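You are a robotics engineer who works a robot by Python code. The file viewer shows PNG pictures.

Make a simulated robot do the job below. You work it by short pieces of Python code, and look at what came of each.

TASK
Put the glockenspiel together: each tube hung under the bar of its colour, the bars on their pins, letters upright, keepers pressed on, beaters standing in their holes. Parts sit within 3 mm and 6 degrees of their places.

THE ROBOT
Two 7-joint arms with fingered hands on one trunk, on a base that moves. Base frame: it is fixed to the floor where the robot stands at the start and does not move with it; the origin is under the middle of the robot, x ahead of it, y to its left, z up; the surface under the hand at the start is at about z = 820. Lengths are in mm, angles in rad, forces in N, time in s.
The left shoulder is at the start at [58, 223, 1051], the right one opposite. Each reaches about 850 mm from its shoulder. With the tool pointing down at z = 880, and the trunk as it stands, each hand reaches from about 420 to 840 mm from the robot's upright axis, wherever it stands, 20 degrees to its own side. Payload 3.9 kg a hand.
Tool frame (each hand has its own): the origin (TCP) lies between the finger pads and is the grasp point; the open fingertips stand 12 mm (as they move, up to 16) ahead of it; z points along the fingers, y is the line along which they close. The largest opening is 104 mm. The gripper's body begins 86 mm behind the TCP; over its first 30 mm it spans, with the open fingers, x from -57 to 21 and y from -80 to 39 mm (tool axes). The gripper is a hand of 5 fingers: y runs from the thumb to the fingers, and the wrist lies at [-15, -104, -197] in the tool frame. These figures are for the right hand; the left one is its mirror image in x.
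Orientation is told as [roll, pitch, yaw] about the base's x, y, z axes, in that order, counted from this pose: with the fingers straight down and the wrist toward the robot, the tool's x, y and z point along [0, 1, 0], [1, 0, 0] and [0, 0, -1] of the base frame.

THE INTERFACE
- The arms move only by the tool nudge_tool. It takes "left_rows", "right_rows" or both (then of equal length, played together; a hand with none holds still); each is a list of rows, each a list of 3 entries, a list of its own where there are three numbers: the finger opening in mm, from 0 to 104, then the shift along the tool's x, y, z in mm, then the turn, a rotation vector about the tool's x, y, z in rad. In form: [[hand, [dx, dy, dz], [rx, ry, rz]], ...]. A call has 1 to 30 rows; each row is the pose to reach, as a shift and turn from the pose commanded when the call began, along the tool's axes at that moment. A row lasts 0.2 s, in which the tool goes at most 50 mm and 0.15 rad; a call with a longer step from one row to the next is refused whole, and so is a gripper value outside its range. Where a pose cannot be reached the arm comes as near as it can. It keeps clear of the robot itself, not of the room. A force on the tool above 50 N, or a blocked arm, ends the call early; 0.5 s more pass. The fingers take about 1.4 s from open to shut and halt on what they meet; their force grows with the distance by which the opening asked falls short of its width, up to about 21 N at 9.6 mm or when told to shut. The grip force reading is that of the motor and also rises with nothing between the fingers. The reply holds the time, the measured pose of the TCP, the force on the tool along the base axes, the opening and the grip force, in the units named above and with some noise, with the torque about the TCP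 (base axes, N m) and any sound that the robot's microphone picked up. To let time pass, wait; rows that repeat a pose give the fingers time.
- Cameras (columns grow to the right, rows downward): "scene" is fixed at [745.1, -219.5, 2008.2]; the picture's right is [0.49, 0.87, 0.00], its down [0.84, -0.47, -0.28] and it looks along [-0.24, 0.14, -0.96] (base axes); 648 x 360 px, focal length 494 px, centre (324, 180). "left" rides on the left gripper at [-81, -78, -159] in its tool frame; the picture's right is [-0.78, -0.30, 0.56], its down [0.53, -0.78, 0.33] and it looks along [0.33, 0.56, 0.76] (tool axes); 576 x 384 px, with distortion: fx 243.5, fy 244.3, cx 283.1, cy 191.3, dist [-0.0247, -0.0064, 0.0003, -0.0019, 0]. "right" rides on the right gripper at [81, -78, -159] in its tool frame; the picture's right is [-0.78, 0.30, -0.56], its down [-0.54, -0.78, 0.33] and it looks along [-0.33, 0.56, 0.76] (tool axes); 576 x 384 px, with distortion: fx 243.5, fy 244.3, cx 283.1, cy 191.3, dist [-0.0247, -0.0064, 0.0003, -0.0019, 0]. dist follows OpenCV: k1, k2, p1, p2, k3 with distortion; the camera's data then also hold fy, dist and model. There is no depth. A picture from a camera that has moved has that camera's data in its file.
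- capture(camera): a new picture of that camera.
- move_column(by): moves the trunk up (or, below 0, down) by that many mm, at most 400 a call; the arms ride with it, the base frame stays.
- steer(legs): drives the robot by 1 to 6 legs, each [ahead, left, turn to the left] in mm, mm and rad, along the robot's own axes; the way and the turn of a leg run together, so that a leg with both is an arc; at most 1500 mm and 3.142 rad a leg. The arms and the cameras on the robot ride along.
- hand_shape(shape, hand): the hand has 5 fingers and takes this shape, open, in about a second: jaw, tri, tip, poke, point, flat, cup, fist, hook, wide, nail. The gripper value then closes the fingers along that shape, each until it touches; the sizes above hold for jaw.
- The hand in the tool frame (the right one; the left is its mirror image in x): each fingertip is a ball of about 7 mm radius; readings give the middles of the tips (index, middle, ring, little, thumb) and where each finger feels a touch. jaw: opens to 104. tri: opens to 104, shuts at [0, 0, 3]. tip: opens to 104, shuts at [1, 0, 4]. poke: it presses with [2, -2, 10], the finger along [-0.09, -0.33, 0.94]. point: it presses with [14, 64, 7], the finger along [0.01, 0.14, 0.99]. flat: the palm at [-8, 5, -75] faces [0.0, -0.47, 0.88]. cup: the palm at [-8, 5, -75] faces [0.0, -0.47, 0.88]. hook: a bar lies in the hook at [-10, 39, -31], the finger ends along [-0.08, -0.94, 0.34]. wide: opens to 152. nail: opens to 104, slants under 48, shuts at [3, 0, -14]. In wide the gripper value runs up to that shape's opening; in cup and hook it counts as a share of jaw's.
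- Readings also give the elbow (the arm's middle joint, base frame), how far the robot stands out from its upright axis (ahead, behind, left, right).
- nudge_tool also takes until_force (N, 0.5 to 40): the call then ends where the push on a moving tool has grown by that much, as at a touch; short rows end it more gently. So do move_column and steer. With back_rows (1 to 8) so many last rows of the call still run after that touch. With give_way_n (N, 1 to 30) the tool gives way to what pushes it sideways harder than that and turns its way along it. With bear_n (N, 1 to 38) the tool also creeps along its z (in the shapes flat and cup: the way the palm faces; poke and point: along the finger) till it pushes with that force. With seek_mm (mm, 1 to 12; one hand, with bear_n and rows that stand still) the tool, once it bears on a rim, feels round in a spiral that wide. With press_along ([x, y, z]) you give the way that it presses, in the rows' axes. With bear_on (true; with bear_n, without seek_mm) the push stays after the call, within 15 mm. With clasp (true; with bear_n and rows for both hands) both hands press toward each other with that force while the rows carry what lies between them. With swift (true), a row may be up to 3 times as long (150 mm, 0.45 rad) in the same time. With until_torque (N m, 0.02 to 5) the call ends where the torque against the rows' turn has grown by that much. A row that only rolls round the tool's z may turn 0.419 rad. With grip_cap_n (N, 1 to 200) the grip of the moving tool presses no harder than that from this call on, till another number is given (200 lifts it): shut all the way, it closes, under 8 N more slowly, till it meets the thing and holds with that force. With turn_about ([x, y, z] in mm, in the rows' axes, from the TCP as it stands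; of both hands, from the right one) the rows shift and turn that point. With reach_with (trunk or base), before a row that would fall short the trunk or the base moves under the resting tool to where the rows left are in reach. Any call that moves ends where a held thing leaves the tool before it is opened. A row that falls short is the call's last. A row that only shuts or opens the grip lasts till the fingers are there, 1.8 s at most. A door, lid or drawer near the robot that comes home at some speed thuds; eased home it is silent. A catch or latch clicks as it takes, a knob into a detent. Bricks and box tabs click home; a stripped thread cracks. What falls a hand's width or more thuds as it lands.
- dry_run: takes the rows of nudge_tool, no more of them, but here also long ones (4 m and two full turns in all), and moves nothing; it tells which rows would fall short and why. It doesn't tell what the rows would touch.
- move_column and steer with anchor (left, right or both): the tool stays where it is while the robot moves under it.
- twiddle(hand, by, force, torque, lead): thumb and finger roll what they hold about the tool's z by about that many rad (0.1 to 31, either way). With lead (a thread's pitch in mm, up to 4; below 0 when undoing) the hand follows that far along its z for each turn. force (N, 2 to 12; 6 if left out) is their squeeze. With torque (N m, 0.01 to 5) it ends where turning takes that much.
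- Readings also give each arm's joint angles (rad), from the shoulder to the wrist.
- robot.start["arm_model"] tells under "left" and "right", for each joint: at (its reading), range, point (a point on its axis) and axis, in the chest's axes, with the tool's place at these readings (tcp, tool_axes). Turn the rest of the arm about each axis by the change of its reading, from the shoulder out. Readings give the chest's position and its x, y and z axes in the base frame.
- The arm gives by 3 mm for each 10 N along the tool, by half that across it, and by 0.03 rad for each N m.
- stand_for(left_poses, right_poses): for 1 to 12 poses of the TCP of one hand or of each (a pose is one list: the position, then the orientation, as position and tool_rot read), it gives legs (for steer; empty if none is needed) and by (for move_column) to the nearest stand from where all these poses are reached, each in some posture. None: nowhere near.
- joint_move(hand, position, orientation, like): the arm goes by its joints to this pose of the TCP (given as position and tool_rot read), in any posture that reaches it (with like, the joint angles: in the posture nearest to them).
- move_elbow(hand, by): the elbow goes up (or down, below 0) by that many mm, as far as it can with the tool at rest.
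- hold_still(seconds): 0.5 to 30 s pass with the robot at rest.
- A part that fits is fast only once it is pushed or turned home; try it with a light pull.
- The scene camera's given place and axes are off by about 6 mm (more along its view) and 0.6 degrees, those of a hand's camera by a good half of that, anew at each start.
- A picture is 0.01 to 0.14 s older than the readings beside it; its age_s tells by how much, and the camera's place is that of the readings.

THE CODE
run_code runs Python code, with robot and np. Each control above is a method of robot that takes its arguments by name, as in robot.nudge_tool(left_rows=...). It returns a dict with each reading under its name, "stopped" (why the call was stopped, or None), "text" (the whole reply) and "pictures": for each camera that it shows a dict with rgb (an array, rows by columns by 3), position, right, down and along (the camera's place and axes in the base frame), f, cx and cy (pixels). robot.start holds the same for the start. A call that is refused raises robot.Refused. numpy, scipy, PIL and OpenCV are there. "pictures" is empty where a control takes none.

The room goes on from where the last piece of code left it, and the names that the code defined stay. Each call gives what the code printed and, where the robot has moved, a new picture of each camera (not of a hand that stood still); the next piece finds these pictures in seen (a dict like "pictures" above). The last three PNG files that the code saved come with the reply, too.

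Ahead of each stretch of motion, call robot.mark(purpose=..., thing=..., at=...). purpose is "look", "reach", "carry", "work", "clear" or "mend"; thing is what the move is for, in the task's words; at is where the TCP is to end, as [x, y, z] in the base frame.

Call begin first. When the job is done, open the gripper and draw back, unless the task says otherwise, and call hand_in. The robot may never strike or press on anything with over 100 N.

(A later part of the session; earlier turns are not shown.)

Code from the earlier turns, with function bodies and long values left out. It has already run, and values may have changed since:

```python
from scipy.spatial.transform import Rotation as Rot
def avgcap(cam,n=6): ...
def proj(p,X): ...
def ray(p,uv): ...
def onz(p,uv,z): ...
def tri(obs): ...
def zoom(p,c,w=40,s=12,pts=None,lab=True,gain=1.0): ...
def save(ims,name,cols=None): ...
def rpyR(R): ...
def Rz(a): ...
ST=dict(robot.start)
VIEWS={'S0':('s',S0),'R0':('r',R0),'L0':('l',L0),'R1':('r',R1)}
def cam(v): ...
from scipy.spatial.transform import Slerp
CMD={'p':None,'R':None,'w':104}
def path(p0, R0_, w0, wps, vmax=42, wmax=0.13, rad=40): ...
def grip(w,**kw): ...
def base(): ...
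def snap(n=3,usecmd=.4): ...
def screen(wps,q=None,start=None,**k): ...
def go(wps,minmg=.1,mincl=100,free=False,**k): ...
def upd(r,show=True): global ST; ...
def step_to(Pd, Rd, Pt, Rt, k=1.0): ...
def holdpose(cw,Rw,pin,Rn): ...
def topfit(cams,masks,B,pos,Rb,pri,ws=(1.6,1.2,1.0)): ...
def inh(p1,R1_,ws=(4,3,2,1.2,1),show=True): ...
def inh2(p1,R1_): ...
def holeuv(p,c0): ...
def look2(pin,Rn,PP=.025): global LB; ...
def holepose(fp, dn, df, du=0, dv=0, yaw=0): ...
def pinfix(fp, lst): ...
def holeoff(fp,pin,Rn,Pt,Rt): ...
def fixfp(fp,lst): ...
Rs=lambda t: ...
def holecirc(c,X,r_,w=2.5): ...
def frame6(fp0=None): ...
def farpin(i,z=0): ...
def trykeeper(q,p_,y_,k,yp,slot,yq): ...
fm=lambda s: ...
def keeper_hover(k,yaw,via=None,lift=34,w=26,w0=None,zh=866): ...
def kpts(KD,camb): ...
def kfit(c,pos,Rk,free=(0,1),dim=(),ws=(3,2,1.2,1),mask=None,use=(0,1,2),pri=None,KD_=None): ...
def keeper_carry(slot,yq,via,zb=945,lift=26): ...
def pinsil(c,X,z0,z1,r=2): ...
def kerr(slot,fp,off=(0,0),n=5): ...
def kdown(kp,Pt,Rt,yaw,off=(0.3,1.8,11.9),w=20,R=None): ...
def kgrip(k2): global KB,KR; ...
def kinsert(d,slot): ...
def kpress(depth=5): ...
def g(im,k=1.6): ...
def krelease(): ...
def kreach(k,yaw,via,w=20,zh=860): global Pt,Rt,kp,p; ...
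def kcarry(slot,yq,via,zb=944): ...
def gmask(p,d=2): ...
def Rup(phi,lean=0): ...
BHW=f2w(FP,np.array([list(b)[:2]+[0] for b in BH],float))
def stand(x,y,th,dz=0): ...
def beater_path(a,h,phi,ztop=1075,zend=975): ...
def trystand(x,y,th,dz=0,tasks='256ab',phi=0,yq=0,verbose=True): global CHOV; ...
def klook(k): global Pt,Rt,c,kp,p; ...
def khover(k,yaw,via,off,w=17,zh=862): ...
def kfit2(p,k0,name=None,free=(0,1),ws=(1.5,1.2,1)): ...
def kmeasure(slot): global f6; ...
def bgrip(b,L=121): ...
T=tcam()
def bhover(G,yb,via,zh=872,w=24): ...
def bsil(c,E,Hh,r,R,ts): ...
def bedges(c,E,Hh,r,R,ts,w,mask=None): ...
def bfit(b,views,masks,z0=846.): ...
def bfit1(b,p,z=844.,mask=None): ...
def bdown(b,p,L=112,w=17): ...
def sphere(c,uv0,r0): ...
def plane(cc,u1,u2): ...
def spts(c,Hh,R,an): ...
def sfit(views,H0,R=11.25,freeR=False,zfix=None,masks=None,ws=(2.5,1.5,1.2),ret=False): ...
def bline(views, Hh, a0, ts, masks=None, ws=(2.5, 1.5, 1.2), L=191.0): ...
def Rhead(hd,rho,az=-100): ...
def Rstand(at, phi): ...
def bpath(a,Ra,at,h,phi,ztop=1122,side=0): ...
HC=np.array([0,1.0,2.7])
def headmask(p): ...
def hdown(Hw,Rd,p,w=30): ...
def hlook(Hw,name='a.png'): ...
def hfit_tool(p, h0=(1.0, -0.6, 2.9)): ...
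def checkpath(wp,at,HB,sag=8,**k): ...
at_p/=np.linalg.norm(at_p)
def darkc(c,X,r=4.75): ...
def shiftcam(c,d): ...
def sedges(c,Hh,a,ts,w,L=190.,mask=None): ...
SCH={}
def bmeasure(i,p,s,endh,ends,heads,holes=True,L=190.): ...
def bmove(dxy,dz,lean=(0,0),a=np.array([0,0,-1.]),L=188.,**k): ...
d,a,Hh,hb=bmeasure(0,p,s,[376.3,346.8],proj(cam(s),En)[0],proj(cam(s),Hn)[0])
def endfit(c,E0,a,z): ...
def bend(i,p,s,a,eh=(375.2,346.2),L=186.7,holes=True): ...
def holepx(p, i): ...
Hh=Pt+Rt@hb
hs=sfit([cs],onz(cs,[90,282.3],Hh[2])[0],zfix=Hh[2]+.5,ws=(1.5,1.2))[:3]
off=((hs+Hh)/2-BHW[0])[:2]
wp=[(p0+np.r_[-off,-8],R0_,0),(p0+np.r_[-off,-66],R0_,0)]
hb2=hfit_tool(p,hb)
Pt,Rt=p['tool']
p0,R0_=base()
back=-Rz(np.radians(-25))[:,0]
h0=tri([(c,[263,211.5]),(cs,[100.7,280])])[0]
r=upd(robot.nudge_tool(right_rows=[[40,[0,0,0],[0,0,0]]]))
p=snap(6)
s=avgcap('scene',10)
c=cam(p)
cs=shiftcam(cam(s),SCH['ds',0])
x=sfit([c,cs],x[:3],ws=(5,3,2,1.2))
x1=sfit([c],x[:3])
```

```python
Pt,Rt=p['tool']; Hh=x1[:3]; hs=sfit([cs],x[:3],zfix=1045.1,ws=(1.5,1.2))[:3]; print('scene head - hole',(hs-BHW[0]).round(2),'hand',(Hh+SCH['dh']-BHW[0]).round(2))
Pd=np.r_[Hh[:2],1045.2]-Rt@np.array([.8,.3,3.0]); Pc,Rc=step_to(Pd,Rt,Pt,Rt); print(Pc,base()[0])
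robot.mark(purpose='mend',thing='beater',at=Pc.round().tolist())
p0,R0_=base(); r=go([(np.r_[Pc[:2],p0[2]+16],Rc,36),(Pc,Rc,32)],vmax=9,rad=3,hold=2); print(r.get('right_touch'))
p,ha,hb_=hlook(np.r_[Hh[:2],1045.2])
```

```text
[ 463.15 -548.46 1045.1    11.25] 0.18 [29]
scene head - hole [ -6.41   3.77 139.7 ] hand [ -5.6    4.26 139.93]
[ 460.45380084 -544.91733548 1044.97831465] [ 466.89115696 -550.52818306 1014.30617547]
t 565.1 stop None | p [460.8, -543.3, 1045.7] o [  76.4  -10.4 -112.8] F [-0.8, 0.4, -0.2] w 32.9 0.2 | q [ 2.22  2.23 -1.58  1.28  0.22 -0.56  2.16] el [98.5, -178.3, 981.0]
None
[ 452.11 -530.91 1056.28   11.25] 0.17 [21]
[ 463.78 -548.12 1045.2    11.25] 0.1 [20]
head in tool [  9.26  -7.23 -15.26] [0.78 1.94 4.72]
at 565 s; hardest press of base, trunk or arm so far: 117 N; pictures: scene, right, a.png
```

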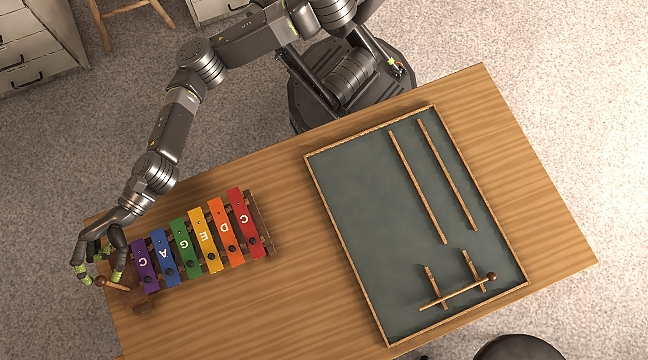

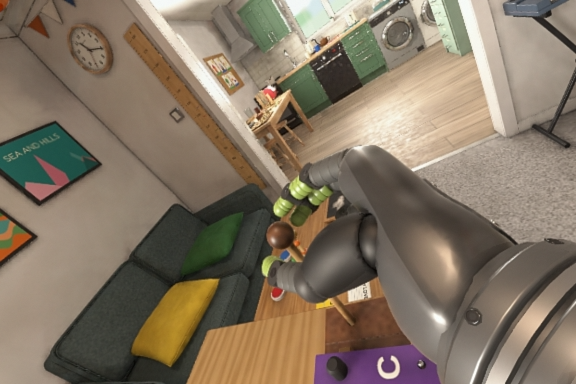

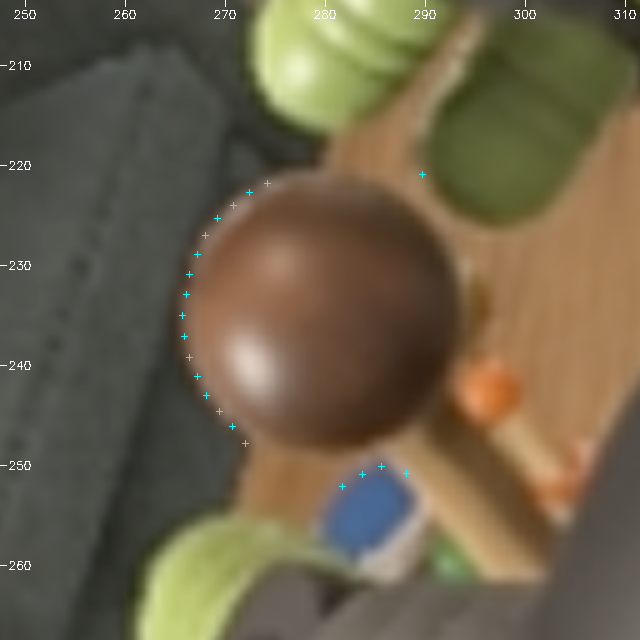

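```python
p0,R0_=base(); dl=R0_@np.array([0,1.3,2.2]); dl[2]=0
r=go([(p0+dl,R0_,32)],vmax=3,hold=1)
p=snap(6); s=avgcap('scene',8); c=cam(p); Pt,Rt=p['tool']; xz=sfit([c],np.array([463.8,-548.1,1045.2]),masks=[headmask(p)],zfix=1045.2); rel=(xz[:3]-Pt)@Rt; print(rel)
assert 0.5<rel[2]<4.3
r=grip(0,grip_cap_n=4); print(r.get('right_touch'))
def headoff(i,z=1045.1,n=16,guess=None):
    s=avgcap('scene',n); cs=shiftcam(cam(s),SCH['ds',i]); g_=np.r_[BHW[i][:2],z] if guess is None else np.r_[guess[:2],z]
    x,obs=sfit([cs],g_,zfix=z,ws=(2.5,1.5,1.2),ret=True); o=(x[:3]-BHW[i])[:2]; print('head off axis',o.round(2)); return o,s,obs[0][0][obs[0][2]],cs
o,s,uv,cs=headoff(0,guess=np.array([463.5,-548.4]))
p0,R0_=base(); r=go([(p0+np.r_[-o*.92,0],R0_,0)],vmax=2,hold=2); print(r.get('right_touch'))
o,s,uv,cs=headoff(0); p=snap(6)
save([zoom(p,[300,265],75,4,gain=1.2),zoom(s,[110,282],25,12,gain=1.2,pts=np.r_[uv,proj(cs,np.array([BHW[0]+[0,0,h] for h in (0,40,80,139.7)]))])],'a.png',2)
```

```text
t 565.9 stop None | p [461.0, -546.5, 1045.7] o [  76.4  -10.3 -112.8] F [0.6, 0.5, -0.6] w 32.9 0.1 | q [ 2.22  2.22 -1.58  1.26  0.22 -0.56  2.16] el [97.2, -177.2, 987.1]
[ 463.56 -547.45 1045.2    11.25] 0.11 [21]
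[ 0.36481386 -0.4390659   2.68716006]
t 567.2 stop None | p [461.2, -546.4, 1045.7] o [  76.4  -10.4 -112.8] F [1.2, -0.9, 0.0] w 16.8 3.0 | q [ 2.22  2.22 -1.58  1.26  0.22 -0.56  2.16] el [97.2, -177.2, 987.1]
   tips [[9.0, 14.1, 3.5], [-8.6, 9.2, 4.4], [-25.2, -6.6, -55.0], [-37.0, -8.0, -61.0], [-0.2, -19.9, 3.1]]
None
[ 466.07 -546.34 1045.1    11.25] 0.36 [28]
head off axis [-3.49  5.89]
t 567.9 stop stopped in row 1 (right hand): the held thing left the tool; the commanded pose is now the measured one | p [460.5, -546.5, 1045.8] o [  76.4  -10.3 -112.8] F [-0.4, -0.4, 0.4] w 3.9 0.1 | q [ 2.22  2.22 -1.58  1.26  0.22 -0.56  2.16] el [97.2, -177.2, 987.1]
Traceback (most recent call last):
  File "code272", line 10, in <module>
    p0,R0_=base(); r=go([(p0+np.r_[-o*.92,0],R0_,0)],vmax=2,hold=2); print(r.get('right_touch'))
                     ~~^^^^^^^^^^^^^^^^^^^^^^^^^^^^^^^^^^^^^^^^^^^^
  File "code64", line 7, in go
    if r['stopped'] and not any(a in k for a in ('until_force','bear_n')): raise RuntimeError('stopped')
                                                                           ^^^^^^^^^^^^^^^^^^^^^^^^^^^^^
RuntimeError: stopped
at 568 s; hardest press of base, trunk or arm so far: 117 N; pictures: scene, right
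```

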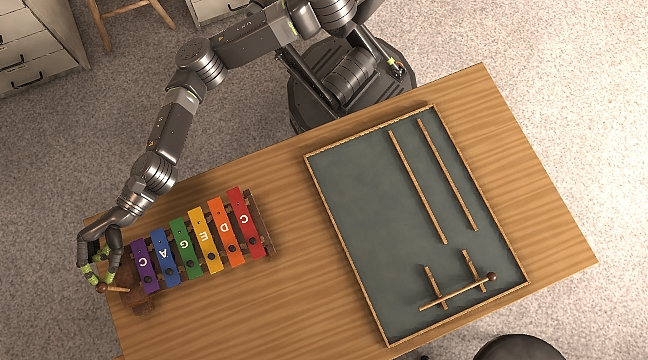

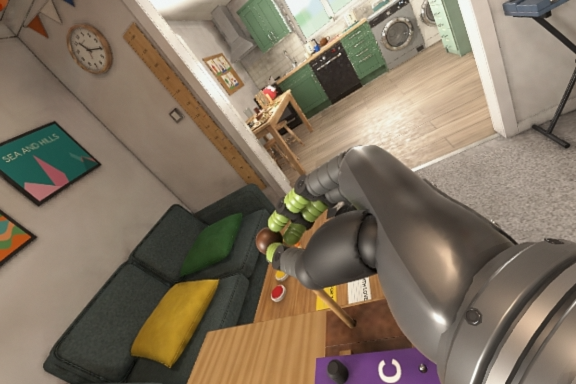

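```python
p=snap(8); c=cam(p); Pt,Rt=p['tool']; s=avgcap('scene',20); cs=shiftcam(cam(s),SCH['ds',0])
g0=onz(cs,[101.7,287.5],1045.1)[0]; x,obs=sfit([cs],g0,zfix=1045.1,ws=(2,1.5,1.2),ret=True); print((x[:3]-BHW[0]).round(2),((x[:3]-Pt)@Rt).round(2))
g1=onz(c,[268.5,240],1045.1)[0]; xh=sfit([c],g1,zfix=1045.1,masks=[headmask(p)]); print((xh[:3]-BHW[0]).round(2),((xh[:3]-Pt)@Rt).round(2),ST['right_fingertips'])
save([zoom(p,[300,265],75,4,gain=1.2),zoom(s,[110,282],25,12,gain=1.2,pts=np.r_[obs[0][0][obs[0][2]],proj(cs,np.array([BHW[0]+[0,0,h] for h in (0,40,80,139.7)]))])],'a.png',2)
# older views of the frame's right end
print([k for k in VIEWS][:40])
```

```text
[ 475.57 -550.17 1045.1    11.25] 0.42 [34]
[  6.01   2.06 139.7 ] [ 3.41 -2.91 15.31]
[ 475.37 -550.94 1045.1    11.25] 0.07 [19]
[  5.81   1.28 139.7 ] [ 3.3  -2.12 15.46] [[8.6, 9.2, 3.8], [-8.3, 6.0, 4.4], [-25.2, -6.6, -55.0], [-35.2, -9.0, -62.2], [-0.7, -13.2, 2.3]]
['S0', 'R0', 'L0', 'R1', 'R2', 'R3', 'R4', 'S1', 'R5', 'R6', 'R8', 'R7', 'R9', 'R10', 'R11', 'R13', 'R14', 'R16', 'R18', 'R20']
at 568 s; hardest press of base, trunk or arm so far: 117 N; pictures: a.png
```

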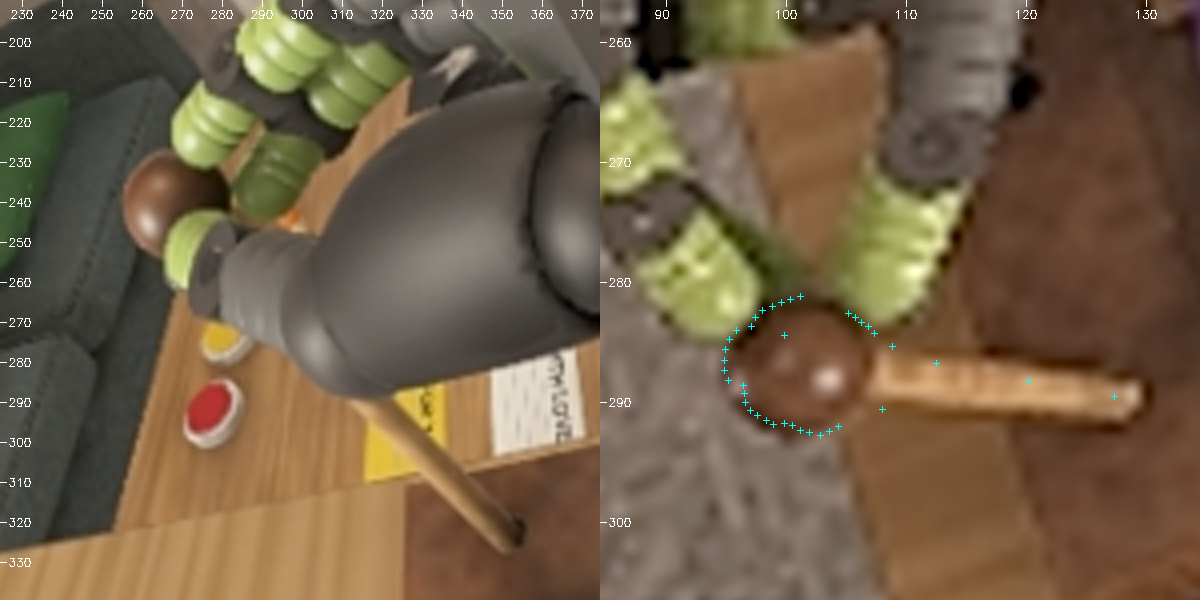

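```python
Hh=np.array([475.4,-550.8,1045.1]); Pd=Hh-Rt@np.array([.8,.8,3.3]); Pc,Rc=step_to(Pd,Rt,Pt,Rt)
robot.mark(purpose='mend',thing='beater',at=Pc.round().tolist())
r=grip(28); p0,R0_=base()
r=go([(Pc-.15*(Pc-p0),Rc,28),(Pc,Rc,28)],vmax=4,rad=1,hold=2); print(r.get('right_touch'),r['right_fingertips'])
p=snap(8); c=cam(p); Pt,Rt=p['tool']; xz=sfit([c],Hh,masks=[headmask(p)],zfix=1045.1); rel=(xz[:3]-Pt)@Rt; print(rel,xz[:3]-BHW[0])
o,s,uv,cs=headoff(0,guess=Hh)
save([zoom(p,[281,238],28,11,gain=1.5),zoom(s,[105,284],22,14,gain=1.2,pts=uv)],'a.png',2)
```

```text
t 568.8 stop None | p [461.4, -546.2, 1046.0] o [  76.4  -10.4 -112.8] F [-0.7, -0.2, 0.5] w 29.1 0.1 | q [ 2.22  2.22 -1.58  1.26  0.22 -0.56  2.16] el [97.2, -177.2, 987.1]
   tips [[7.9, 21.3, 4.0], [-8.8, 20.0, 4.3], [-25.2, -6.6, -55.0], [-35.2, -9.0, -62.2], [0.2, -22.0, 2.5]]
t 570.3 stop None | p [473.6, -548.3, 1045.9] o [  76.4  -10.3 -112.8] F [0.1, 0.6, -0.4] w 29.1 0.0 | q [ 2.24  2.19 -1.6   1.23  0.21 -0.55  2.17] el [113.5, -180.6, 986.5]
None [[7.9, 21.3, 4.0], [-8.8, 20.0, 4.3], [-25.2, -6.6, -55.0], [-35.2, -9.0, -62.2], [0.2, -22.0, 2.5]]
[ 475.5  -553.44 1045.1    11.25] 0.13 [18]
[-0.16402957  3.30996895  4.23487759] [  5.93876585  -1.2105678  139.7       ]
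[ 475.22 -550.06 1045.1    11.25] 0.24 [23]
head off axis [5.66 2.17]
at 570 s; hardest press of base, trunk or arm so far: 117 N; pictures: scene, right, a.png
```

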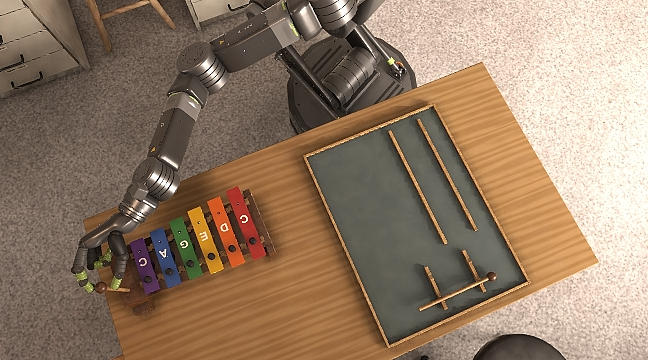

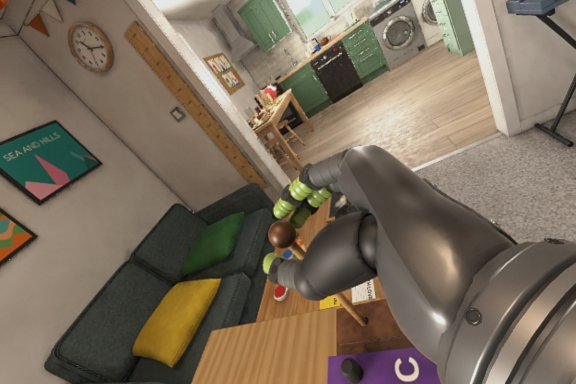

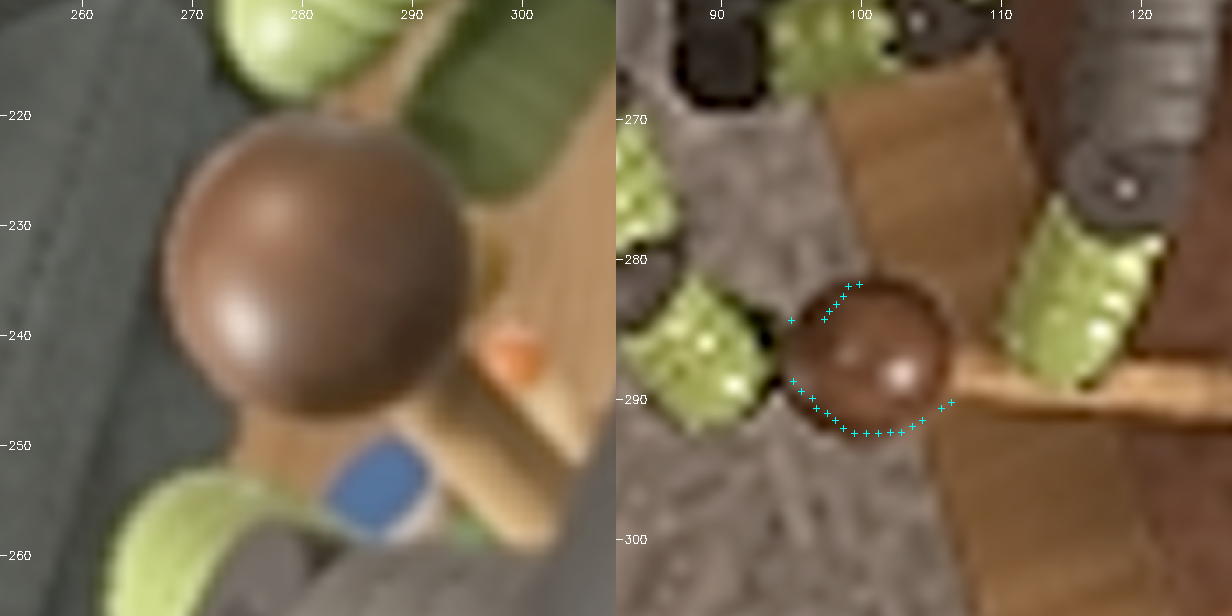

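```python
p0,R0_=base(); dl=R0_@np.array([-.5,2.2,1.3]); dl[2]=0
r=go([(p0+dl,R0_,28)],vmax=3,hold=1)
p=snap(6); c=cam(p); Pt,Rt=p['tool']; xz=sfit([c],xz[:3],masks=[headmask(p)],zfix=1045.1); rel=(xz[:3]-Pt)@Rt; print(rel)
if abs(rel[1]-1)<1.6 and 1.2<rel[2]<4.4:
    r=upd(robot.nudge_tool(right_rows=[[w,[0,0,0],[0,0,0]] for w in (24,20.5,17,13.5,10)],grip_cap_n=4)); CMD['w']=10; print(r.get('right_touch'),r['right_fingertips'])
p=snap(6); o,s,uv,cs=headoff(0,guess=Hh)
save([zoom(p,[281,238],28,11,gain=1.5),zoom(s,[105,284],22,14,gain=1.2,pts=uv)],'a.png',2)
```

```text
t 571.1 stop None | p [473.6, -551.8, 1043.5] o [  76.4  -10.4 -112.8] F [-0.1, 0.4, 0.1] w 29.3 0.0 | q [ 2.24  2.18 -1.6   1.21  0.21 -0.54  2.16] el [113.1, -180.9, 988.3]
[ 474.59 -551.91 1045.1    11.25] 0.12 [18]
[ 0.60657285 -0.02977819  1.40213869]
t 573.2 stop None | p [473.4, -551.8, 1043.4] o [  76.4  -10.4 -112.8] F [0.8, 0.0, 0.2] w 15.4 2.7 | q [ 2.24  2.18 -1.6   1.21  0.21 -0.54  2.16] el [113.1, -180.9, 988.3]
[[7.0, 11.4, 3.5], [-4.9, 10.2, 3.3], None, None, [1.7, -9.1, 2.7]] [[9.3, 16.0, 4.3], [-9.0, 15.1, 3.4], [-24.7, -7.4, -59.0], [-35.4, -7.8, -65.2], [0.0, -14.3, 2.6]]
[ 473.87 -551.95 1045.1    11.25] 0.11 [25]
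head off axis [4.31 0.28]
at 573 s; hardest press of base, trunk or arm so far: 117 N; pictures: scene, right, a.png
```

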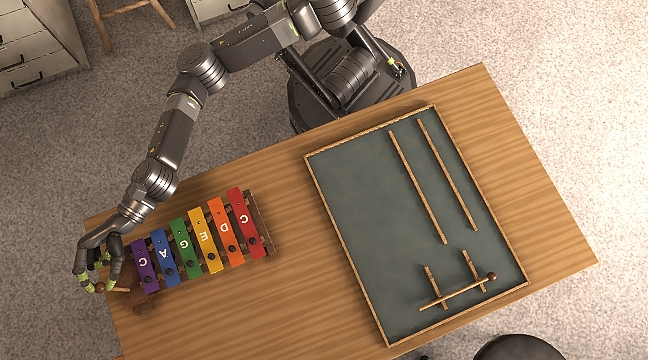

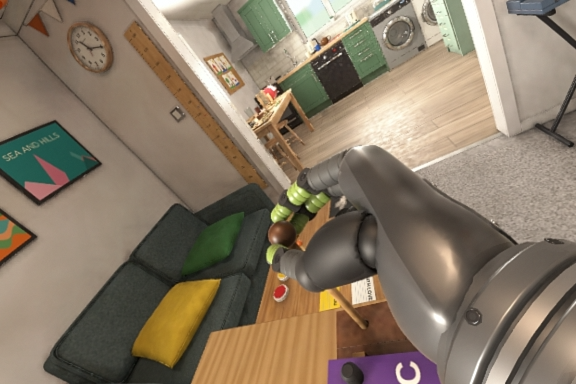

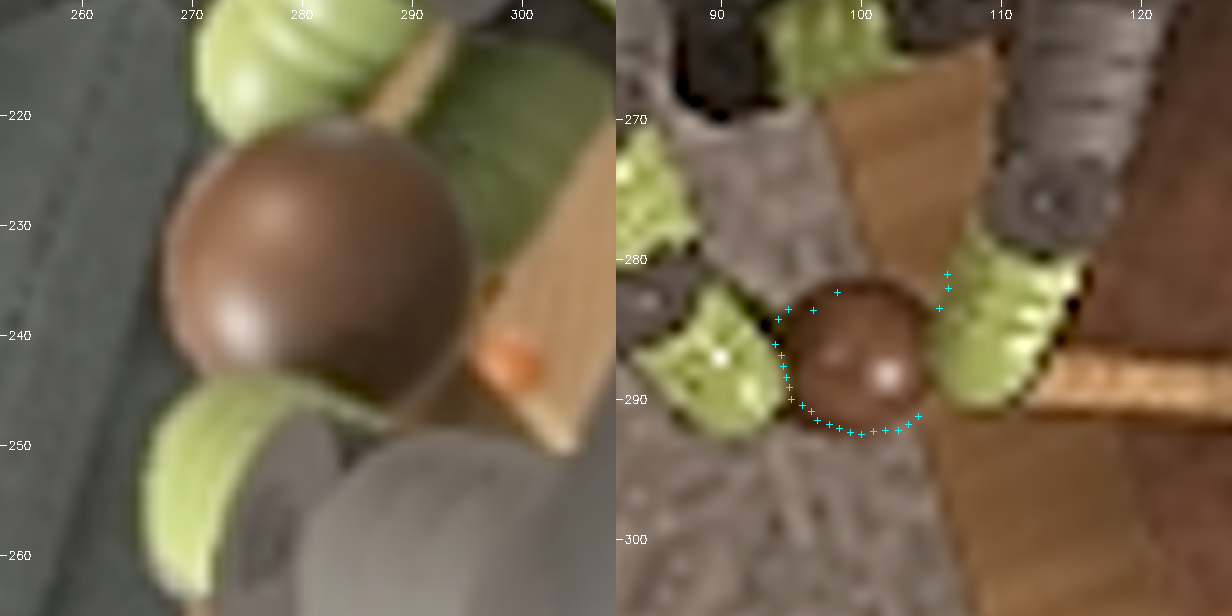

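```python
def spot(s,cs,g_):
    q=proj(cs,g_)[0]+[2.3,1.1]; x0,y0=int(round(q[0])),int(round(q[1])); im=s['rgb'].astype(float)[...,2]; w=im[y0-3:y0+4,x0-3:x0+4]; ys,xs=np.mgrid[y0-3:y0+4,x0-3:x0+4]; m=np.clip(w-(np.median(w)+.4*(w.max()-np.median(w))),0,None); return np.array([(m*xs).sum(),(m*ys).sum()])/m.sum()
SP0=spot(s,cs,BHW[0]+[5.1,0,139.7])-proj(cs,BHW[0]+[5.1,0,139.7])[0]; print(SP0)
p0,R0_=base(); r=go([(p0+[-5.3,0,0],R0_,10)],vmax=2,hold=2); print(r.get('right_touch'))
s=avgcap('scene',12); o=onz(cs,spot(s,cs,BHW[0]+[0,0,139.7])-SP0,1045.1)[0]-BHW[0]; print('held',o.round(2))
if np.hypot(o[0]+.4,o[1])<1.6:
    r=upd(robot.nudge_tool(right_rows=[[w,[0,0,0],[0,0,0]] for w in (17,21,26,32,38)])); CMD['w']=38; print(r.get('right_touch'))
    s=avgcap('scene',12); o=onz(cs,spot(s,cs,BHW[0]+[0,0,139.7])-SP0,1045.1)[0]-BHW[0]; print('free',o.round(2))
p=snap(4); save([zoom(p,[300,265],75,4,gain=1.2),zoom(s,[110,282],25,12,gain=1.2,pts=proj(cs,np.array([BHW[0]+[0,0,h] for h in (0,40,80,139.7)])))],'a.png',2)
```

```text
[1.00834466 1.48217128]
t 574.8 stop None | p [468.8, -550.4, 1045.4] o [  76.4  -10.4 -112.8] F [0.4, 0.2, -0.6] w 15.8 4.3 | q [ 2.23  2.2  -1.59  1.22  0.22 -0.54  2.16] el [110.1, -179.3, 989.7]
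[[7.3, 10.8, 2.1], [-5.8, 10.2, 3.0], None, None, [1.1, -9.0, 2.7]]
held [ -0.22   0.27 139.7 ]
t 577.0 stop None | p [468.3, -550.9, 1044.9] o [  76.4  -10.4 -112.8] F [-0.5, 0.6, -0.7] w 36.1 0.0 | q [ 2.23  2.2  -1.59  1.22  0.22 -0.54  2.16] el [110.1, -179.3, 989.7]
None
free [  0.68   3.07 139.7 ]
at 577 s; hardest press of base, trunk or arm so far: 117 N; pictures: scene, right, a.png
```

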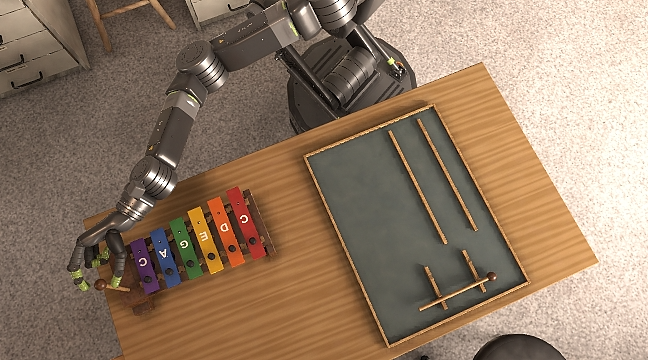

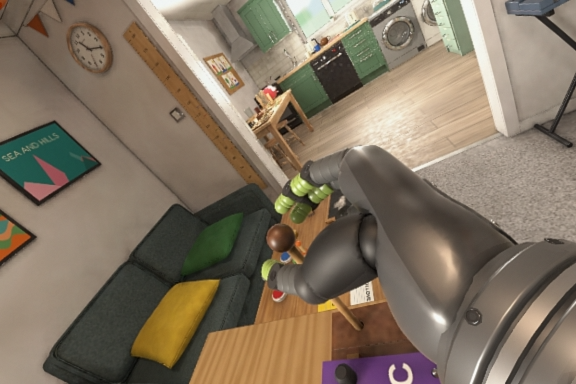

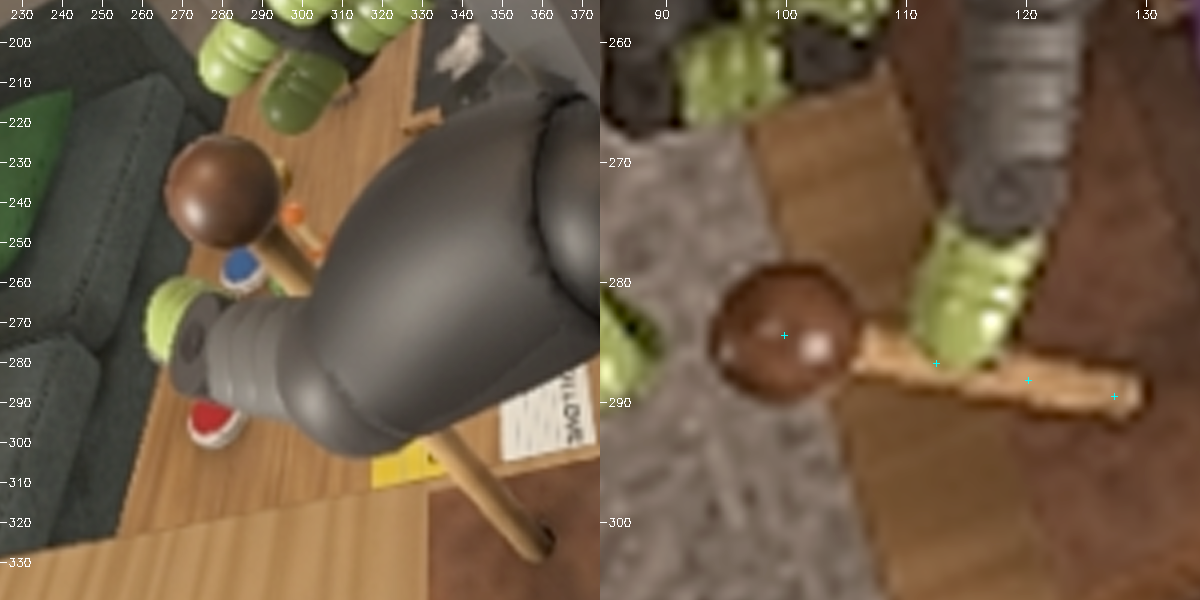

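```python
EXTRA=[list(BHW[0]+[0,0,h]) for h in (40,80,120,150)]
H2=np.array([837.5,179.9,845.3]); a2=np.array([818.7,-7,845.3])-H2; a2/=np.linalg.norm(a2); hd2=np.degrees(np.arctan2(a2[1],a2[0])); Ra2=Rhead(hd2,15); Pd=H2-Ra2@HC
p0,R0_=base(); sl=Slerp([0,1],Rot.from_matrix([R0_,Ra2])); b0=p0+50*back+[0,0,25]
wp=[(p0+22*back+[0,0,4],R0_,38),(b0,R0_,38),(b0+[25,110,20],sl(.1).as_matrix(),36),(np.array([560,-230,1065]),sl(.42).as_matrix(),32),(np.array([700,-20,995]),sl(.8).as_matrix(),30),(Pd+[-12,-18,62],Ra2,30),(Pd+[0,0,32],Ra2,30),(Pd+[0,0,24],Ra2,30)]
print(fm(screen(wp,vmax=42,wmax=.13,rad=25)),len(path(p0,R0_,38,wp,rad=25)))
pp=path(p0,R0_,38,wp,rad=25); Hh=BHW[0]+[0,0,139.7]
for P,R,w in pp[:8]: print(P.round(),((Hh-P)@R).round())
robot.mark(purpose='clear',thing='beater',at=b0.round().tolist())
r=go(wp[:2],vmax=22,rad=10)
robot.mark(purpose='reach',thing='beater',at=Pd.round().tolist())
r=go(wp[2:],vmax=42,rad=30,hold=2); print(r['right_fingertips'])
p=snap(6); c=cam(p); Pt,Rt=p['tool']
x,obs=sfit([c],H2,masks=[headmask(p)],ret=True,ws=(3,2,1.2)); xz=sfit([c],H2,masks=[headmask(p)],zfix=845.3); print((x[:3]-Pt)@Rt)
o,s,uv,cs=headoff(0)
save([zoom(p,proj(c,H2)[0],40,8,pts=obs[0][0][obs[0][2]],gain=1.3),zoom(s,[115,277],26,12,gain=1.2,pts=np.r_[uv,proj(cs,np.array([BHW[0]+[0,0,h] for h in (0,40,80,139.7)]))])],'a.png')
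```

```text
184/170/0.14(j2) 25
[ 449. -543. 1052.] [-1. -0. 24.]
[ 428. -522. 1069.] [-13.   7.  55.]
[ 433. -485. 1078.] [-27.  42.  67.]
[ 442. -446. 1085.] [-44.  79.  73.]
[ 455. -409. 1088.] [-64. 115.  72.]
[ 474. -375. 1084.] [-89. 147.  57.]
[ 494. -342. 1080.] [-121.  172.   40.]
[ 514. -309. 1075.] [-160.  190.   22.]
t 578.8 stop None | p [423.1, -529.6, 1070.0] o [  76.4  -10.3 -112.8] F [1.0, -0.4, 0.4] w 36.2 0.1 | q [ 2.13  2.33 -1.48  1.42  0.32 -0.61  2.1 ] el [62.0, -171.8, 991.7]
t 584.7 stop None | p [838.9, 181.0, 870.8] o [-15.   -2.8   4.1] F [0.0, 0.0, -0.6] w 29.7 0.0 | q [ 1.51  0.67 -1.18  0.95  0.72 -1.21  0.52] el [460.8, 54.8, 1030.9]
[[9.0, 22.0, 4.0], [-8.1, 22.3, 3.4], [-25.5, -6.5, -56.6], [-36.0, -8.0, -62.4], [0.5, -22.9, 3.2]]
[835.68 180.37 845.7   11.25] 0.14 [37]
[835.97 180.08 845.3   11.25] 0.14 [36]
[ 6.53858464 -3.20791949 24.5784496 ]
[ 469.06 -550.89 1045.1    11.25] 0.31 [21]
head off axis [-0.51  1.34]
at 585 s; hardest press of base, trunk or arm so far: 117 N; pictures: scene, right, a.png
```

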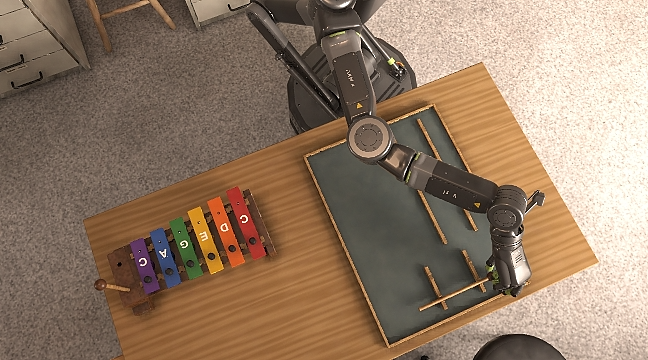

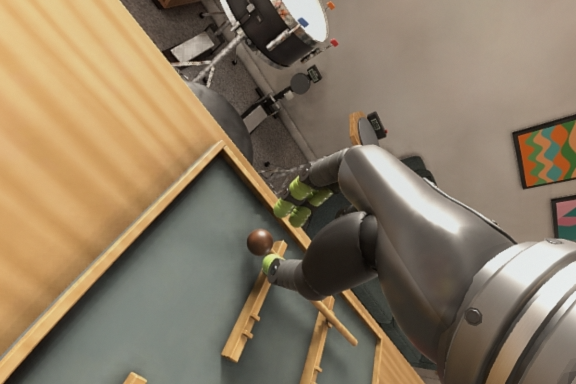

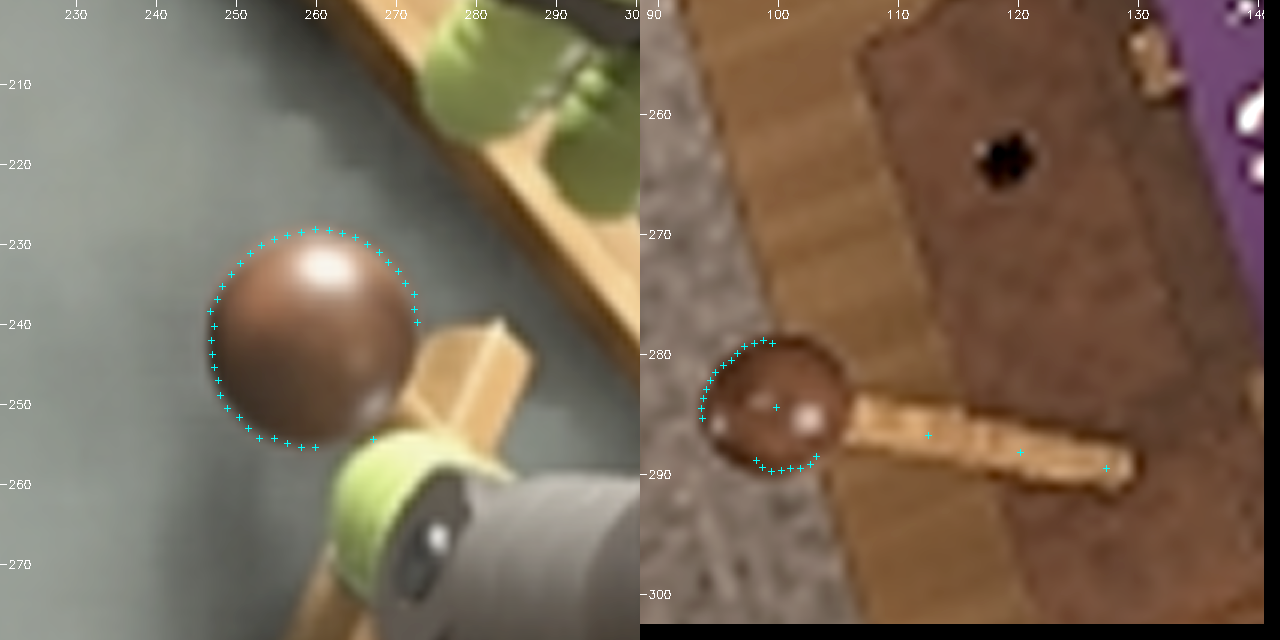

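```python
H2=np.array([835.9,180.15,845.45]); HC=np.array([0.2,1.0,2.9])
p,ha,hb_=hdown(H2,Ra2,p)
```

```text
t 586.2 stop None | p [834.9, 181.1, 847.8] o [-15.   -2.8   4.1] F [-0.6, 0.5, -0.5] w 29.7 0.1 | q [ 1.46  0.68 -1.18  0.98  0.7  -1.19  0.56] el [459.8, 48.3, 1022.5]
None [[9.0, 22.0, 4.0], [-8.1, 22.3, 3.4], [-25.5, -6.5, -56.6], [-36.0, -8.0, -62.4], [0.5, -22.9, 3.2]]
[835.99 182.1  847.69  11.25] 0.25 [24]
[837.36 180.35 845.45  11.25] 0.34 [24]
head in tool [1.02 1.81 0.28] [-0.17  2.93  2.98]
at 586 s; hardest press of base, trunk or arm so far: 117 N; pictures: scene, right, a.png
```

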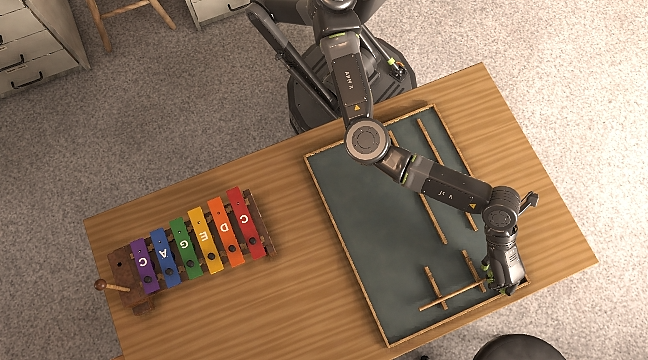

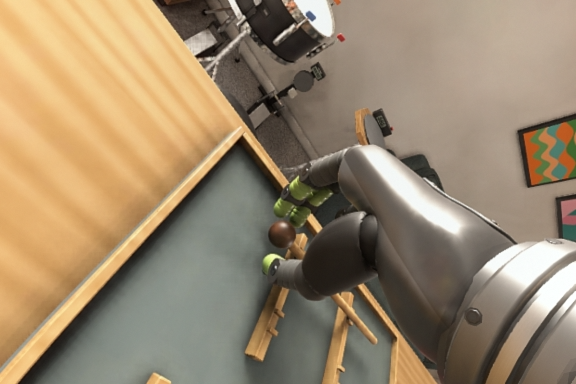

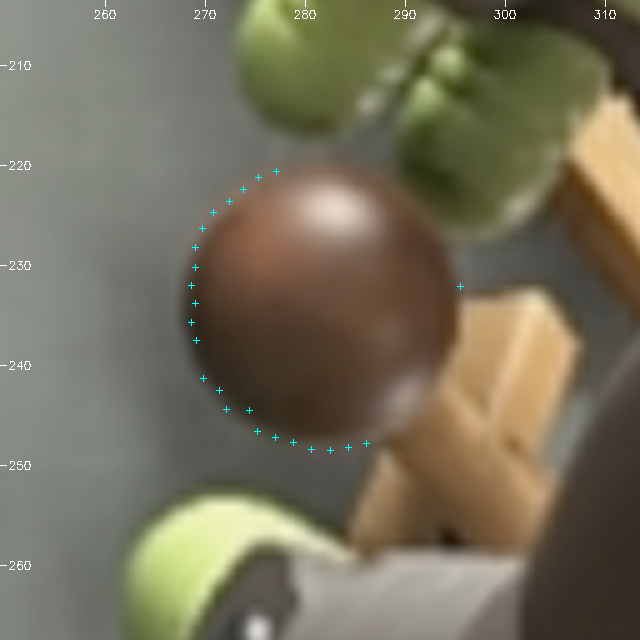

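```python
r=upd(robot.nudge_tool(right_rows=[[w,[0,0,0],[0,0,0]] for w in (25,21,17.5,14,10.5,0)],grip_cap_n=6)); CMD['w']=0; print(r.get('right_touch'),r['right_fingertips'])
pa=snap(4)
if sum(t is not None for t in (r.get('right_touch') or []))>=3:
    robot.mark(purpose='carry',thing='beater',at=[410,-547,1100])
    p0,R0_=base(); r=go([(p0+[0,0,18],R0_,0)],vmax=7,hold=1); print(r.get('right_touch'),r['right_fingertips'])
pb=snap(6)
save([zoom(pa,[281,238],28,11,gain=1.5),zoom(pb,[281,238],28,11,gain=1.5),zoom(pa,[355,320],44,7,gain=1.2),zoom(pb,[355,320],44,7,gain=1.2)],'a.png',2)
```

```text
t 588.3 stop None | p [834.8, 181.1, 847.9] o [-15.   -2.8   4.1] F [-0.4, 0.3, -0.3] w 18.5 6.0 | q [ 1.46  0.69 -1.18  0.98  0.7  -1.19  0.56] el [459.8, 48.3, 1022.5]
[[7.2, 12.3, 3.7], [-5.3, 10.6, 3.2], None, None, [2.0, -8.0, 1.9]] [[7.9, 17.4, 3.7], [-9.2, 14.4, 2.9], [-24.8, -7.0, -63.1], [-35.9, -7.0, -68.4], [0.1, -14.0, 2.2]]
t 589.7 stop None | p [834.9, 180.8, 866.9] o [-14.8  -2.7   4.1] F [0.5, 0.1, -0.4] w 19.0 6.1 | q [ 1.49  0.69 -1.17  0.98  0.71 -1.22  0.54] el [461.9, 50.5, 1026.2]
[[6.6, 12.2, 3.9], [-4.7, 10.8, 2.5], None, None, [1.7, -7.8, 2.0]] [[9.1, 17.6, 3.6], [-9.2, 14.4, 2.9], [-25.8, -5.5, -65.1], [-36.4, -5.2, -70.2], [0.1, -14.0, 2.2]]
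at 590 s; hardest press of base, trunk or arm so far: 117 N; pictures: scene, right, a.png
```

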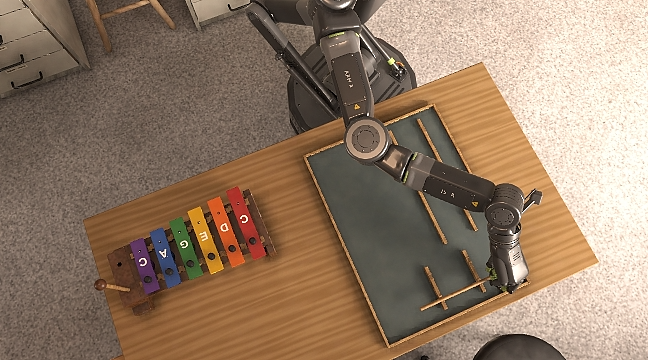

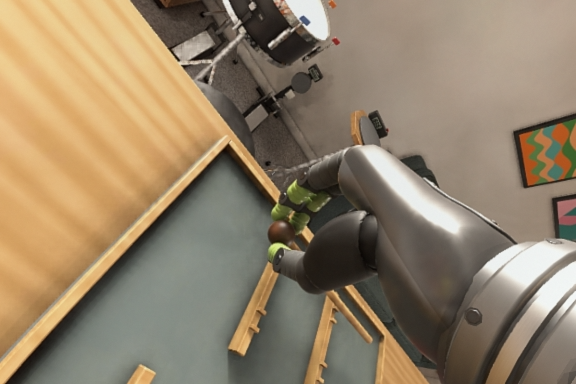

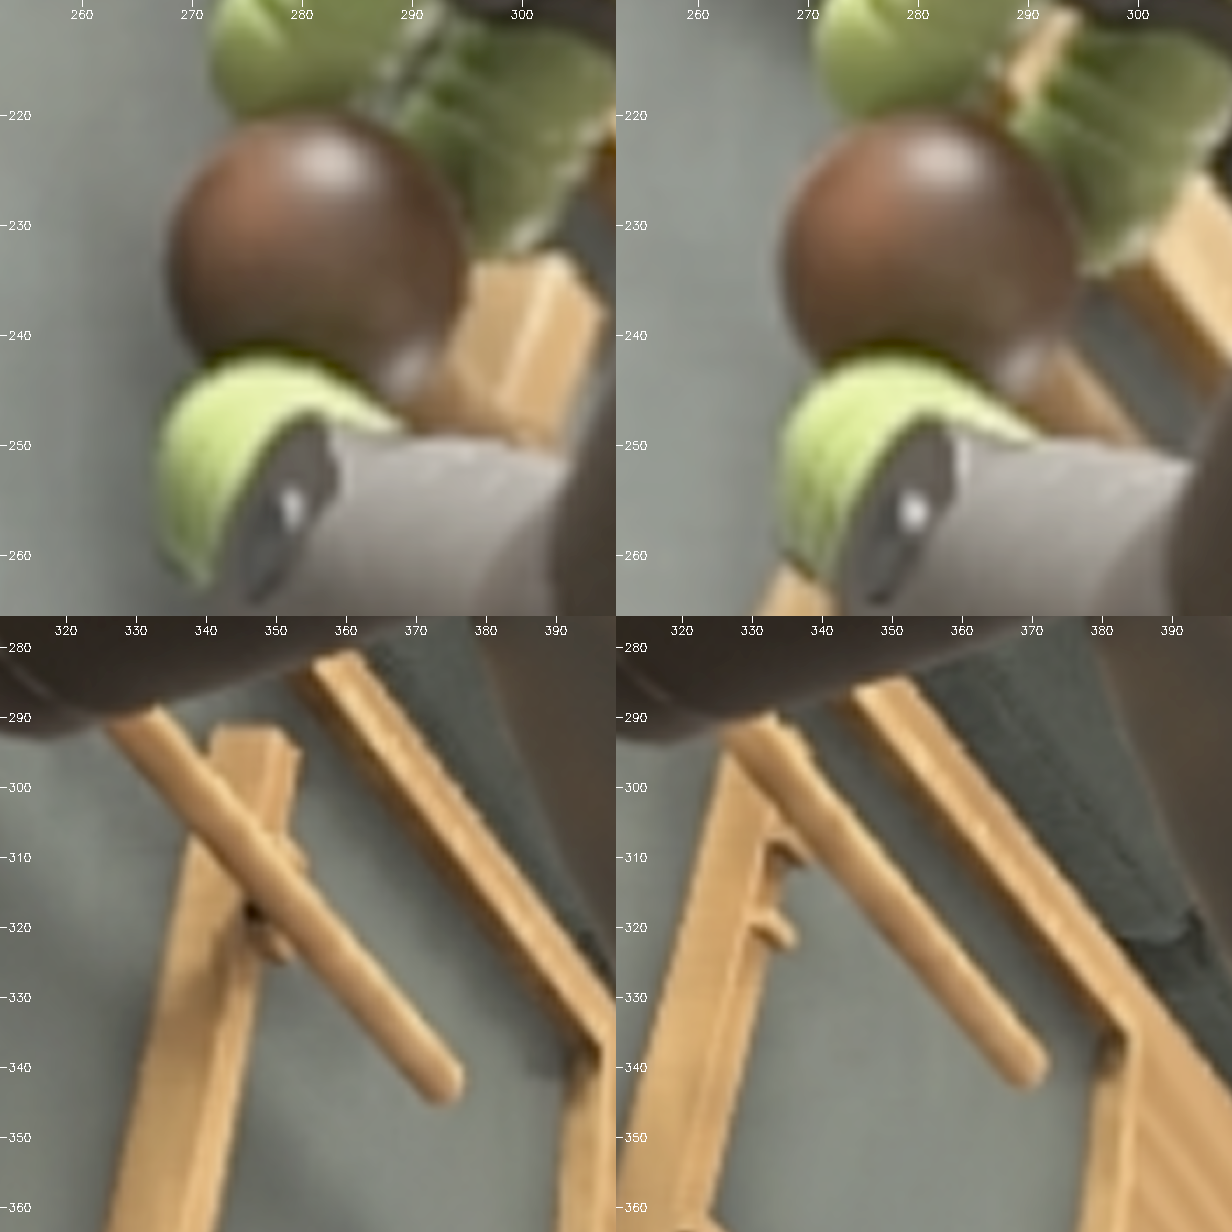

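```python
Pt,Rt=pb['tool']; HB=hfit_tool(pb,(0.5,2.5,2.7))
def at_from_px(px,hb,L=186.7):
    o=T['position']; d=ray(T,px)[0]; q=o-hb; bq=q@d; t=-bq+np.sqrt(bq*bq-(q@q-L*L)); return (o+t*d-hb)/L
print('b1 check',at_from_px([375.1,345.9],np.array([2.85,0,2.9])),Rstand(at_p,-25).T@[0,0,-1],rpyR(Rt))
at=at_from_px([369.2,339.6],HB); print(at,Rt@at); at_p=at_from_px([368.8,342.5],HB)
p0,R0_=base()
def bpath2(a,Ra,at,hb,h,phi,ztop=1110):
    Rb=Rstand(at,phi); sl=Slerp([0,1],Rot.from_matrix([Ra,Rb])); top=np.r_[h[:2]-(Rb@hb)[:2],ztop]
    pts=[(a+[0,0,25],0),([775,95,960],.12),([670,-35,1060],.38),([545,-200,1140],.7),([445,-390,1168],.97),(np.r_[top[:2]+[2,25],1160],1),(top+[0,0,28],1),(top+[0,0,6],1),(top,1)]
    return [(np.array(P,float),sl(k).as_matrix(),0) for P,k in pts]
for phi in (-45,-35,-25,-10):
    wp=bpath2(p0,R0_,at_p,HB,BHW[1],phi); e=wp[-1]; ex=[(e[0]-[0,0,67],e[1],0),(e[0]+[0,0,0],e[1],0),(e[0]+[0,60,30],e[1],0)]
    pp=path(p0,R0_,0,wp,vmax=42,wmax=.125); dm=min(np.linalg.norm((P+R@(HB+t*at_p)-np.r_[BHW[0][:2],min(1045,(P+R@(HB+t*at_p))[2])])) for P,R,w in pp for t in (0,60,120,187))
    print(phi,fm(screen(wp+ex,vmax=42,wmax=.125)),len(pp),round(dm))
wp=bpath2(p0,R0_,at_p,HB,BHW[1],-40); checkpath(wp,at,HB,sag=4,vmax=42,wmax=.125)
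```

```text
head in tool [0.73 2.5 ] 0.14 27
b1 check [-0.95655515 -0.18838312  0.2225175 ] [-0.96122196 -0.15973983  0.22480107] [-0.26086843 -0.04849783  0.07292376]
[-0.94686925 -0.17227347  0.27158879] [-0.0989768  -0.99473645 -0.02651396]
-45 185/175/0.29(j4) 27 60
-35 186/186/0.24(j2) 26 60
-25 185/185/0.19(j2) 26 60
-10 185/185/0.14(j2) 25 60
[831. 177. 887.] [815. -12. 879.] [817. -11. 867.]
[815. 153. 913.] [789. -34. 899.] [791. -33. 887.]
[795. 125. 936.] [758. -60. 914.] [761. -59. 902.]
[775.  97. 958.] [728. -85. 928.] [732. -83. 916.]
[755.  70. 979.] [ 696. -106.  938.] [ 701. -104.  926.]
[734.  44. 999.] [ 665. -125.  946.] [ 671. -123.  935.]
[ 713.   18. 1019.] [ 636. -142.  953.] [ 643. -141.  943.]
[ 692.   -8. 1040.] [ 608. -159.  961.] [ 616. -158.  951.]
[ 671.  -35. 1058.] [ 582. -175.  966.] [ 591. -174.  957.]
[ 650.  -61. 1073.] [ 559. -191.  968.] [ 569. -190.  960.]
[ 630.  -88. 1086.] [ 538. -206.  968.] [ 548. -206.  961.]
[ 609. -115. 1099.] [ 519. -220.  969.] [ 530. -221.  963.]
[ 589. -142. 1112.] [ 502. -235.  971.] [ 513. -236.  966.]
[ 569. -169. 1125.] [ 487. -249.  974.] [ 498. -251.  969.]
[ 548. -198. 1136.] [ 474. -265.  976.] [ 486. -268.  972.]
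[ 529. -231. 1144.] [ 463. -286.  975.] [ 475. -290.  972.]
[ 510. -267. 1150.] [ 455. -311.  974.] [ 466. -316.  972.]
[ 490. -304. 1155.] [ 447. -337.  974.] [ 459. -342.  972.]
[ 471. -341. 1161.] [ 441. -363.  975.] [ 452. -370.  974.]
[ 453. -378. 1165.] [ 438. -391.  977.] [ 448. -399.  977.]
[ 438. -416. 1166.] [ 430. -426.  977.] [ 440. -434.  977.]
[ 428. -457. 1164.] [ 422. -465.  974.] [ 432. -473.  975.]
[ 418. -496. 1160.] [ 415. -503.  970.] [ 425. -511.  970.]
[ 411. -528. 1143.] [ 410. -534.  954.] [ 420. -542.  954.]
[ 409. -543. 1123.] [ 408. -550.  933.] [ 418. -558.  933.]
[ 409. -543. 1110.] [ 408. -550.  920.] [ 418. -558.  921.]
at 590 s; hardest press of base, trunk or arm so far: 117 N; pictures: none, as the robot has not moved
```

```python
p0,R0_=base(); wp=bpath2(p0,R0_,at_p,HB,BHW[1],-38,ztop=1106)
robot.mark(purpose='carry',thing='beater',at=wp[-1][0].round().tolist())
r=go(wp,vmax=42,wmax=.125,hold=2); print(r.get('right_touch'),r['right_fingertips'])
p=snap(10); s=avgcap('scene',16); cs=cam(s); c=cam(p); Pt,Rt=p['tool']
save([zoom(p,[281,238],28,11,gain=1.5),zoom(p,[372,342],28,11,gain=1.3),zoom(s,proj(cs,BHW[1])[0]+[-15,5],44,7,gain=1.2)],'a.png',2)
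```

```text
t 596.3 stop None | p [411.8, -541.1, 1106.0] o [  74.   -11.2 -124.8] F [0.6, 0.0, -0.6] w 16.2 5.8 | q [ 1.91  2.26 -1.4   1.42  0.21 -0.88  2.33] el [65.9, -182.5, 1041.5]
[[7.0, 11.6, 4.0], [-4.7, 11.1, 3.0], None, None, [0.3, -9.1, 2.2]] [[9.2, 15.8, 4.1], [-9.2, 14.4, 2.9], [-25.0, -5.3, -66.3], [-36.4, -5.2, -70.2], [-1.5, -13.5, 3.7]]
at 596 s; hardest press of base, trunk or arm so far: 117 N; pictures: scene, right, a.png
```

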